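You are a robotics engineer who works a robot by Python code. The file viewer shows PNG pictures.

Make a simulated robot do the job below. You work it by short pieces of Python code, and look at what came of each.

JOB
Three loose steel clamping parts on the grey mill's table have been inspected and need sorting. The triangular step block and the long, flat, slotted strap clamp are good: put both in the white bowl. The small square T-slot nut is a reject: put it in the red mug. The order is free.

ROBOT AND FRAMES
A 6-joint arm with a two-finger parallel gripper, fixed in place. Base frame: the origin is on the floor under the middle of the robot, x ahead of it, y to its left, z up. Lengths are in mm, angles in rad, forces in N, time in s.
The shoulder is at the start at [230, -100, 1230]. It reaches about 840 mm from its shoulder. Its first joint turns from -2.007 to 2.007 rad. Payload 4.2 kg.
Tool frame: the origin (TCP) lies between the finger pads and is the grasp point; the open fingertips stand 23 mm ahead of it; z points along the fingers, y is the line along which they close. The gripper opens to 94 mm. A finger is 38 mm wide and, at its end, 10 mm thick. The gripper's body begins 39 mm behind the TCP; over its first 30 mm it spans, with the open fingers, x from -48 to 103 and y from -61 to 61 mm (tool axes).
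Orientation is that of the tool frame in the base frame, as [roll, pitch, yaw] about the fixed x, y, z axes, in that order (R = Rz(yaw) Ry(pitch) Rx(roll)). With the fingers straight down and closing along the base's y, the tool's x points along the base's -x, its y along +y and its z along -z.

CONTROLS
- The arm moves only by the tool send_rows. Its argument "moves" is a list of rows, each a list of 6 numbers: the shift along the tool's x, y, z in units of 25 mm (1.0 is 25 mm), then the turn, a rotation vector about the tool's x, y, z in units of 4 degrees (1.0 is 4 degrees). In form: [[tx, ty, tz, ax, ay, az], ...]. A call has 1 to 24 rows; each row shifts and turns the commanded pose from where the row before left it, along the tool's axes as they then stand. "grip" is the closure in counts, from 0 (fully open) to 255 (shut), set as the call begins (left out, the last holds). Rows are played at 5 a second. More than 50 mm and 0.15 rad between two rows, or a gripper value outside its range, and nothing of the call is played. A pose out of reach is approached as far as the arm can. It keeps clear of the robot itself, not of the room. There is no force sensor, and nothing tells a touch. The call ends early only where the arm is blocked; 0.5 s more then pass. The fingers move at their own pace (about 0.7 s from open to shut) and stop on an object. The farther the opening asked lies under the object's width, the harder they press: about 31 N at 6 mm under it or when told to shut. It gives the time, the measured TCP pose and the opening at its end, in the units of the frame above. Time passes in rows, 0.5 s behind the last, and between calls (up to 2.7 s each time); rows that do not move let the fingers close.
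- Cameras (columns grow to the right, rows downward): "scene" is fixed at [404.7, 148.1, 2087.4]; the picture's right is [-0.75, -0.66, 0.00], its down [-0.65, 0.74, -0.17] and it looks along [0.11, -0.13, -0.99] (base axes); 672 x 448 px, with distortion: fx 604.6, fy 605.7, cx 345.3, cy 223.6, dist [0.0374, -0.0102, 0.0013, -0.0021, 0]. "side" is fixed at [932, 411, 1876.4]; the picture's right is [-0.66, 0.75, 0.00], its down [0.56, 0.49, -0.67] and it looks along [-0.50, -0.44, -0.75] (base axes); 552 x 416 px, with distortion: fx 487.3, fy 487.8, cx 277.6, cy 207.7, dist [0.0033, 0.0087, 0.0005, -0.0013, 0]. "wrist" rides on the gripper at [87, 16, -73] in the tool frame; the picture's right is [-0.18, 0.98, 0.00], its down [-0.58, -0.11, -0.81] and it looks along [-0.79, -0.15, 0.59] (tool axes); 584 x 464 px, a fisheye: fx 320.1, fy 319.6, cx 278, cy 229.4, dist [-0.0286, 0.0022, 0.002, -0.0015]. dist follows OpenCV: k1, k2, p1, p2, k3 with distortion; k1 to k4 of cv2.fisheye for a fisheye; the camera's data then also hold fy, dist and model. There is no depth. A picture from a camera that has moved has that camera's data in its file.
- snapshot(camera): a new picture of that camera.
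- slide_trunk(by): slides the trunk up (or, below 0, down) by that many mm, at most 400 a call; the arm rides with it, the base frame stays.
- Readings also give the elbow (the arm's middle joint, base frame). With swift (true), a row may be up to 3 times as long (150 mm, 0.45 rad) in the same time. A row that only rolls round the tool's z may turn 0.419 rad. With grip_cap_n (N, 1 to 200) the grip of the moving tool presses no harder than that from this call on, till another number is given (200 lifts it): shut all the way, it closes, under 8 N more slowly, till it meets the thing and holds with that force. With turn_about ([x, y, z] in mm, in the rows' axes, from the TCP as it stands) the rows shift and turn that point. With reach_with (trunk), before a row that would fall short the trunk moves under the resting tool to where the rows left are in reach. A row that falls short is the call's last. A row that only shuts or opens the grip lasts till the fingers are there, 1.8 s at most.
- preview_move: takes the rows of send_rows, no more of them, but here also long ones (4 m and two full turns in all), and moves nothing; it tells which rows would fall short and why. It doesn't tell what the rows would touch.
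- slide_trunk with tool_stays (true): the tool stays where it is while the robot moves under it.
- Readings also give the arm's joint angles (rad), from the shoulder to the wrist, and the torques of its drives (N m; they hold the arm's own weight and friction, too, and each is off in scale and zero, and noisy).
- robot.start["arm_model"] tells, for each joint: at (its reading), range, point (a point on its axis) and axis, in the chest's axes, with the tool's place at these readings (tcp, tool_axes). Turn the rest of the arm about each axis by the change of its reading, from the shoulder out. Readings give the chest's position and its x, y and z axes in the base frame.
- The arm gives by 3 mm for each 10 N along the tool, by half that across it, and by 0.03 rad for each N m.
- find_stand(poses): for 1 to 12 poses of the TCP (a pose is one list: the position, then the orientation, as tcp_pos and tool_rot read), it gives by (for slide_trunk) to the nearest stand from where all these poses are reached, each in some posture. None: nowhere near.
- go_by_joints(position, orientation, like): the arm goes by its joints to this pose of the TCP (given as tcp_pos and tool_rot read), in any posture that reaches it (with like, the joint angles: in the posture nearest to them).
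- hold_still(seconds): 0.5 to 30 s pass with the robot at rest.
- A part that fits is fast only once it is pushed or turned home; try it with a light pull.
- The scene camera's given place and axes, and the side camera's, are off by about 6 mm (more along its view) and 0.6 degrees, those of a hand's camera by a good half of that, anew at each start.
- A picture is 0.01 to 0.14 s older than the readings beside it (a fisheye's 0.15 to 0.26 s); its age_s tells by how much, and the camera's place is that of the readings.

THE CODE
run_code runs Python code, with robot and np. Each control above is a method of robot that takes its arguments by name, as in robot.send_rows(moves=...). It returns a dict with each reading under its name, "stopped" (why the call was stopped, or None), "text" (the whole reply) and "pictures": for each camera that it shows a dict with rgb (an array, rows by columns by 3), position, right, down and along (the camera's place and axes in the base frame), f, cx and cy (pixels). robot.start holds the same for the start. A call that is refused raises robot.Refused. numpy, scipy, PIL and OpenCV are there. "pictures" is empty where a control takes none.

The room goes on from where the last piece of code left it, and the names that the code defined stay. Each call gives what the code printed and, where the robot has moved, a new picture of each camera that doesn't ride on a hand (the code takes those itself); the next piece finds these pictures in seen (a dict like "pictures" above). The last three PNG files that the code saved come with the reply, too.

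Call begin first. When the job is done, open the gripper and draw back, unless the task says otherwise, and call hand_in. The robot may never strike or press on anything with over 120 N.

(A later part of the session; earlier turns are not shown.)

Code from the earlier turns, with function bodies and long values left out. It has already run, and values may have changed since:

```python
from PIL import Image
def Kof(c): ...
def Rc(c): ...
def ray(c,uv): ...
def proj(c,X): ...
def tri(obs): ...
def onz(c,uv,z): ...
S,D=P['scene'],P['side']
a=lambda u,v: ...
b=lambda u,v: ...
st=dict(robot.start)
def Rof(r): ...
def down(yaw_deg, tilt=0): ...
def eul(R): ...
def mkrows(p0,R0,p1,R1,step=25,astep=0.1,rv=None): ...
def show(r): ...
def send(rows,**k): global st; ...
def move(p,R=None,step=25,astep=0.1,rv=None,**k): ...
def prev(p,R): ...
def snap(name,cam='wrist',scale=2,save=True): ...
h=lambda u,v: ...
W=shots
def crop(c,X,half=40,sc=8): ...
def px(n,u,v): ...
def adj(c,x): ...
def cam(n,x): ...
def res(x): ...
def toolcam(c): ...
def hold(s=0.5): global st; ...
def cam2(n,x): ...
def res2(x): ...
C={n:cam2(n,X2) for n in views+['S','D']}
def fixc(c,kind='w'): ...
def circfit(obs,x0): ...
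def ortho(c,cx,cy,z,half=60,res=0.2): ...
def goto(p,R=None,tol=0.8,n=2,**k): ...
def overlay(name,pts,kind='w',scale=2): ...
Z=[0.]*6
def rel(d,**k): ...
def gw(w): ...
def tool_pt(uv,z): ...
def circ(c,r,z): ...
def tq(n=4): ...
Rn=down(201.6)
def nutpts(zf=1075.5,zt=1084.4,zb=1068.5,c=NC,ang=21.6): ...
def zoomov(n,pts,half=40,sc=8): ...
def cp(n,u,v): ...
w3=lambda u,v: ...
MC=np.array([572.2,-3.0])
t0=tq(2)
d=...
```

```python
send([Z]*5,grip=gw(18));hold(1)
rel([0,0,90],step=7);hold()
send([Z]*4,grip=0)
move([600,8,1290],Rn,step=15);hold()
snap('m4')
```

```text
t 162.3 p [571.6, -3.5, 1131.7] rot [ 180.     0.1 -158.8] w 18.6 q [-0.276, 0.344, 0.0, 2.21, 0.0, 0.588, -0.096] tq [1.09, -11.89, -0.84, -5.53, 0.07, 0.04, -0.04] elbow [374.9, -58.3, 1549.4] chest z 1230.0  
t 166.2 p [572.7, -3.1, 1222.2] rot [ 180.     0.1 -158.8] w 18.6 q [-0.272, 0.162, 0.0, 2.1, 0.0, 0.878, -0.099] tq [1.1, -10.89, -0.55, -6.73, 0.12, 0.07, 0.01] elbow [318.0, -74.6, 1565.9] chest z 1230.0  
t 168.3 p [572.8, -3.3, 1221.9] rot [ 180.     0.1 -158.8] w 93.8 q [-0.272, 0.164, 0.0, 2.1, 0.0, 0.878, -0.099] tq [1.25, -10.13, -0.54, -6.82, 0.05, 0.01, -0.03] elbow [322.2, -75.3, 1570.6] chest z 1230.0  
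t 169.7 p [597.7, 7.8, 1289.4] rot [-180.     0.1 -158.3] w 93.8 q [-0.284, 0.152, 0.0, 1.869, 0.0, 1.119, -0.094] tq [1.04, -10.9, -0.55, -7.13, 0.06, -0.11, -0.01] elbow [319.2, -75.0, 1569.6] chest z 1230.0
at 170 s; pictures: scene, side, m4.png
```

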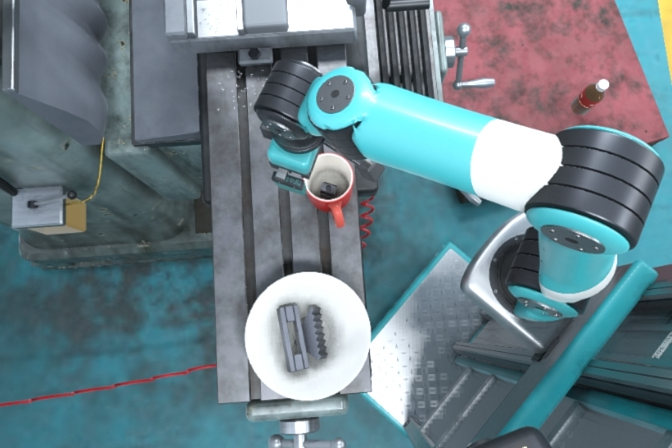

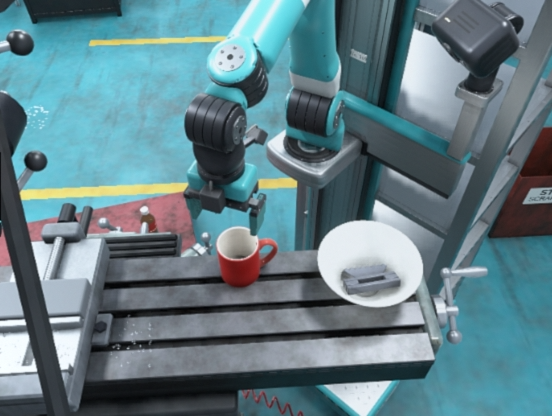

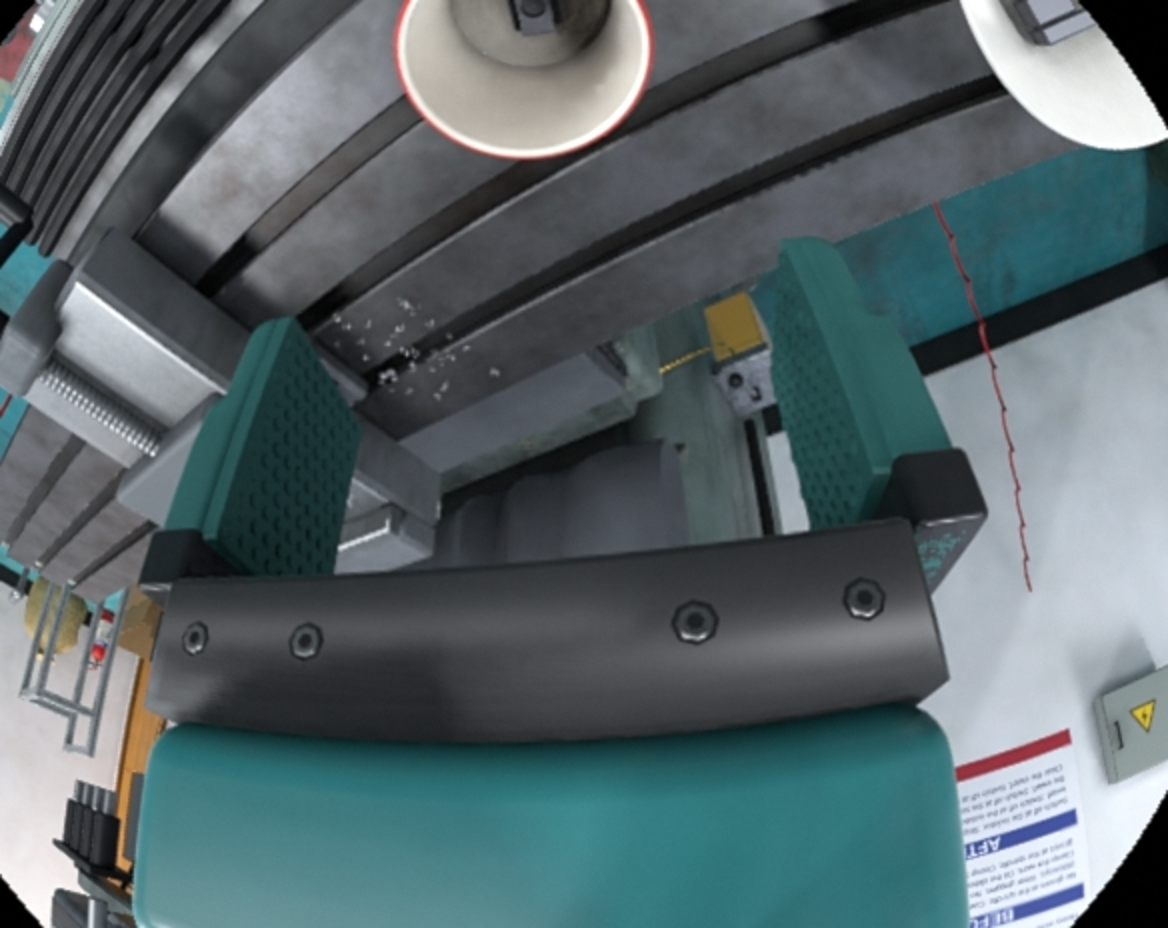

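```python
move([566.7,-208.6,1395.6],down(180),step=20)
hold(3);show(st)
s=snap('fs','scene',save=False);d=snap('fd','side',save=False)
Image.fromarray(np.hstack([S['rgb'][60:420,180:420],s['rgb'][60:420,180:420]])).resize((1440,1080),Image.BICUBIC).save('a.png')
Image.fromarray(d['rgb'][200:400,100:460]).resize((1440,800),Image.BICUBIC).save('b.png')
```

```text
t 173.3 p [569.7, -208.5, 1396.6] rot [-180.     0.1 -179.9] w 93.8 q [0.307, 0.019, 0.0, 1.684, 0.005, 1.436, -0.311] tq [0.79, -8.91, -0.65, -7.72, 0.11, 0.01, -0.03] elbow [273.0, -110.6, 1576.8] chest z 1230.0  
t 176.3 p [569.6, -208.1, 1396.6] rot [-179.9    0.1 -179.9] w 93.8 q [0.304, 0.019, 0.0, 1.684, 0.014, 1.436, -0.316] tq [1.05, -8.96, -0.66, -7.9, 0.1, -0.02, 0.01] elbow [273.0, -110.6, 1576.8] chest z 1230.0
at 176 s; pictures: scene, side, a.png, b.png
```

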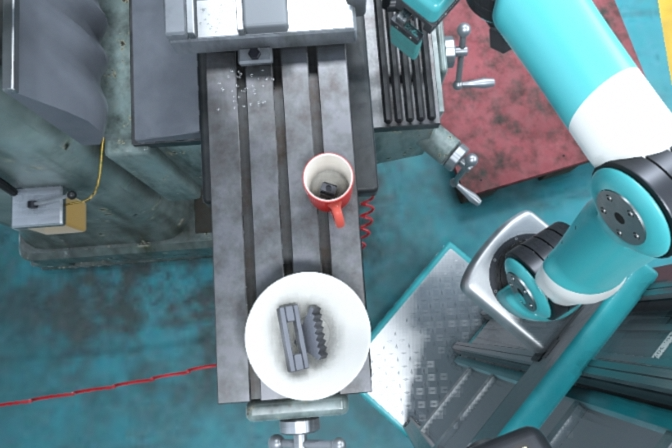

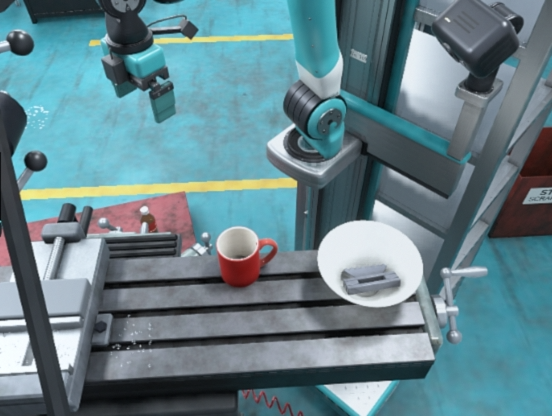

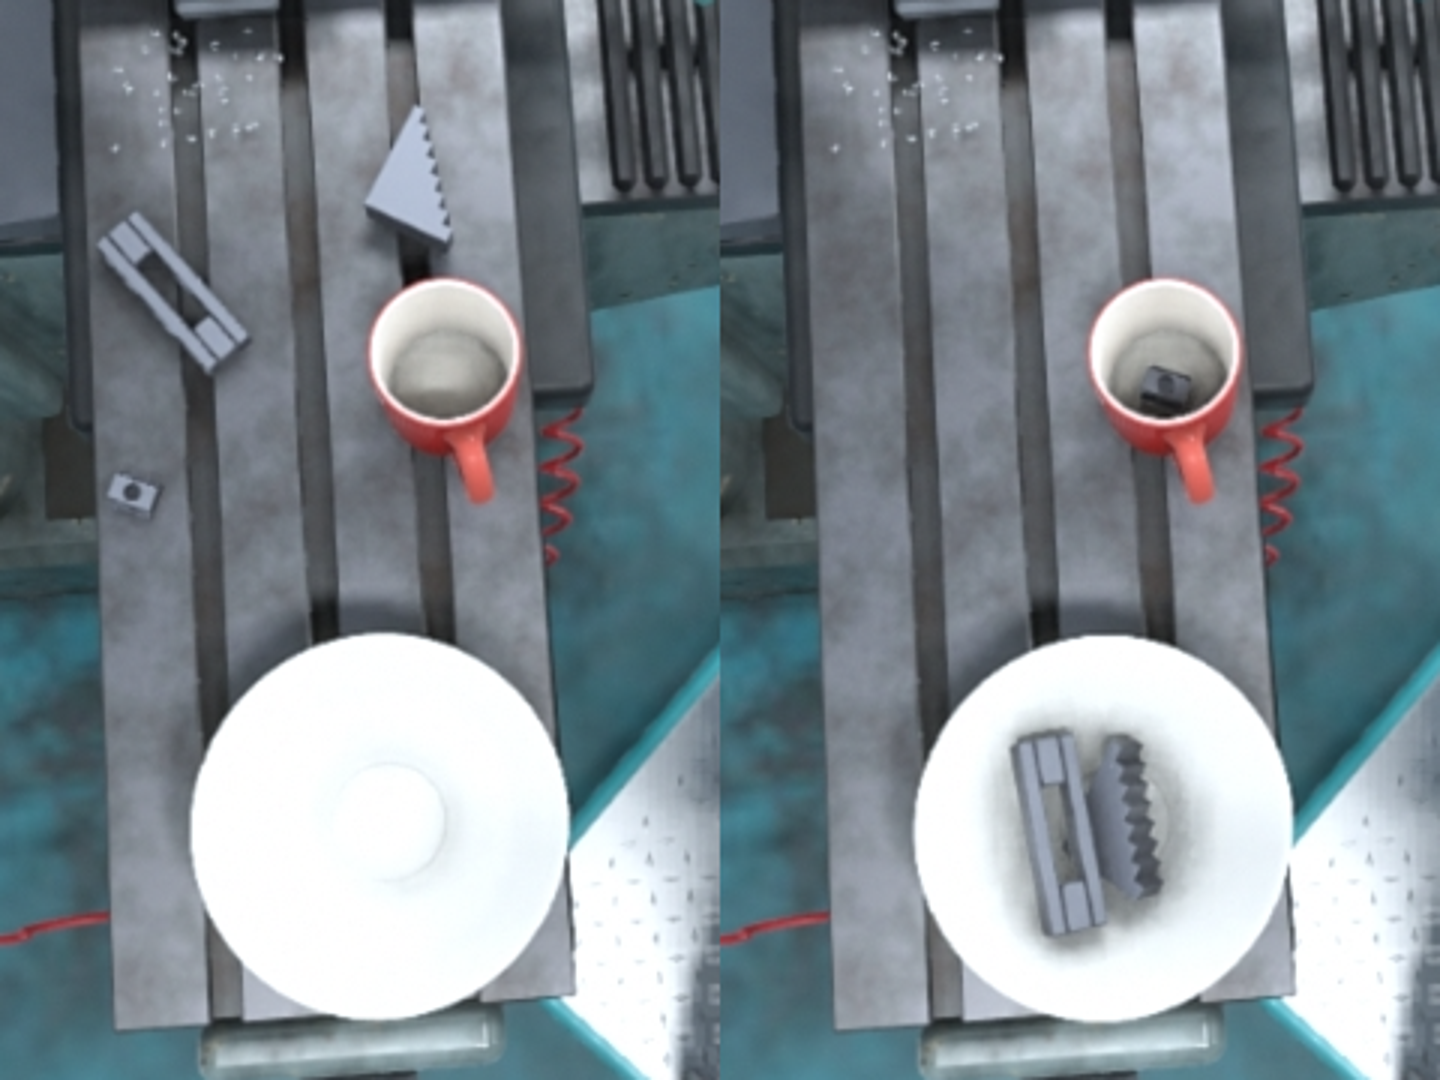

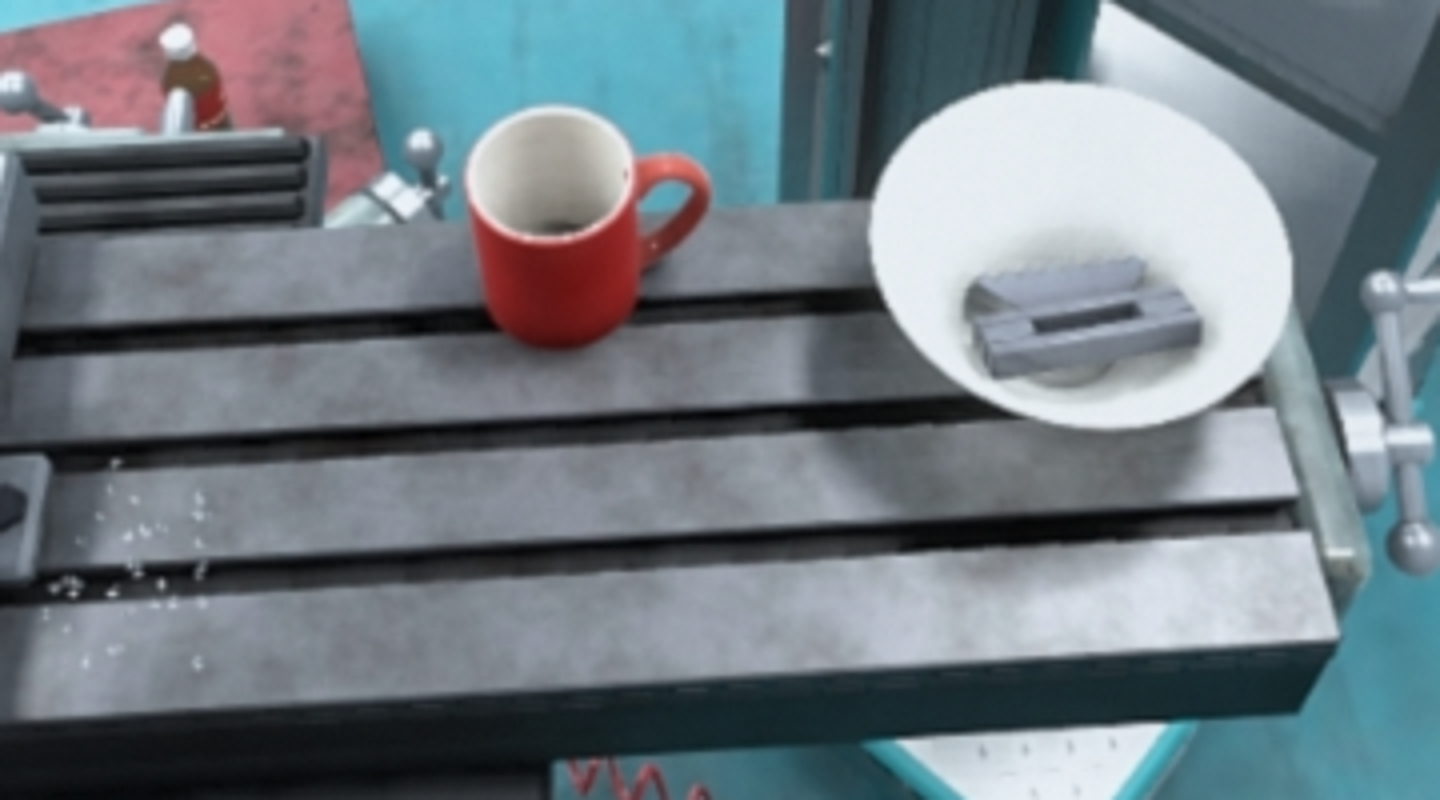

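Request:
hand_in()

```text
Handed in.
```

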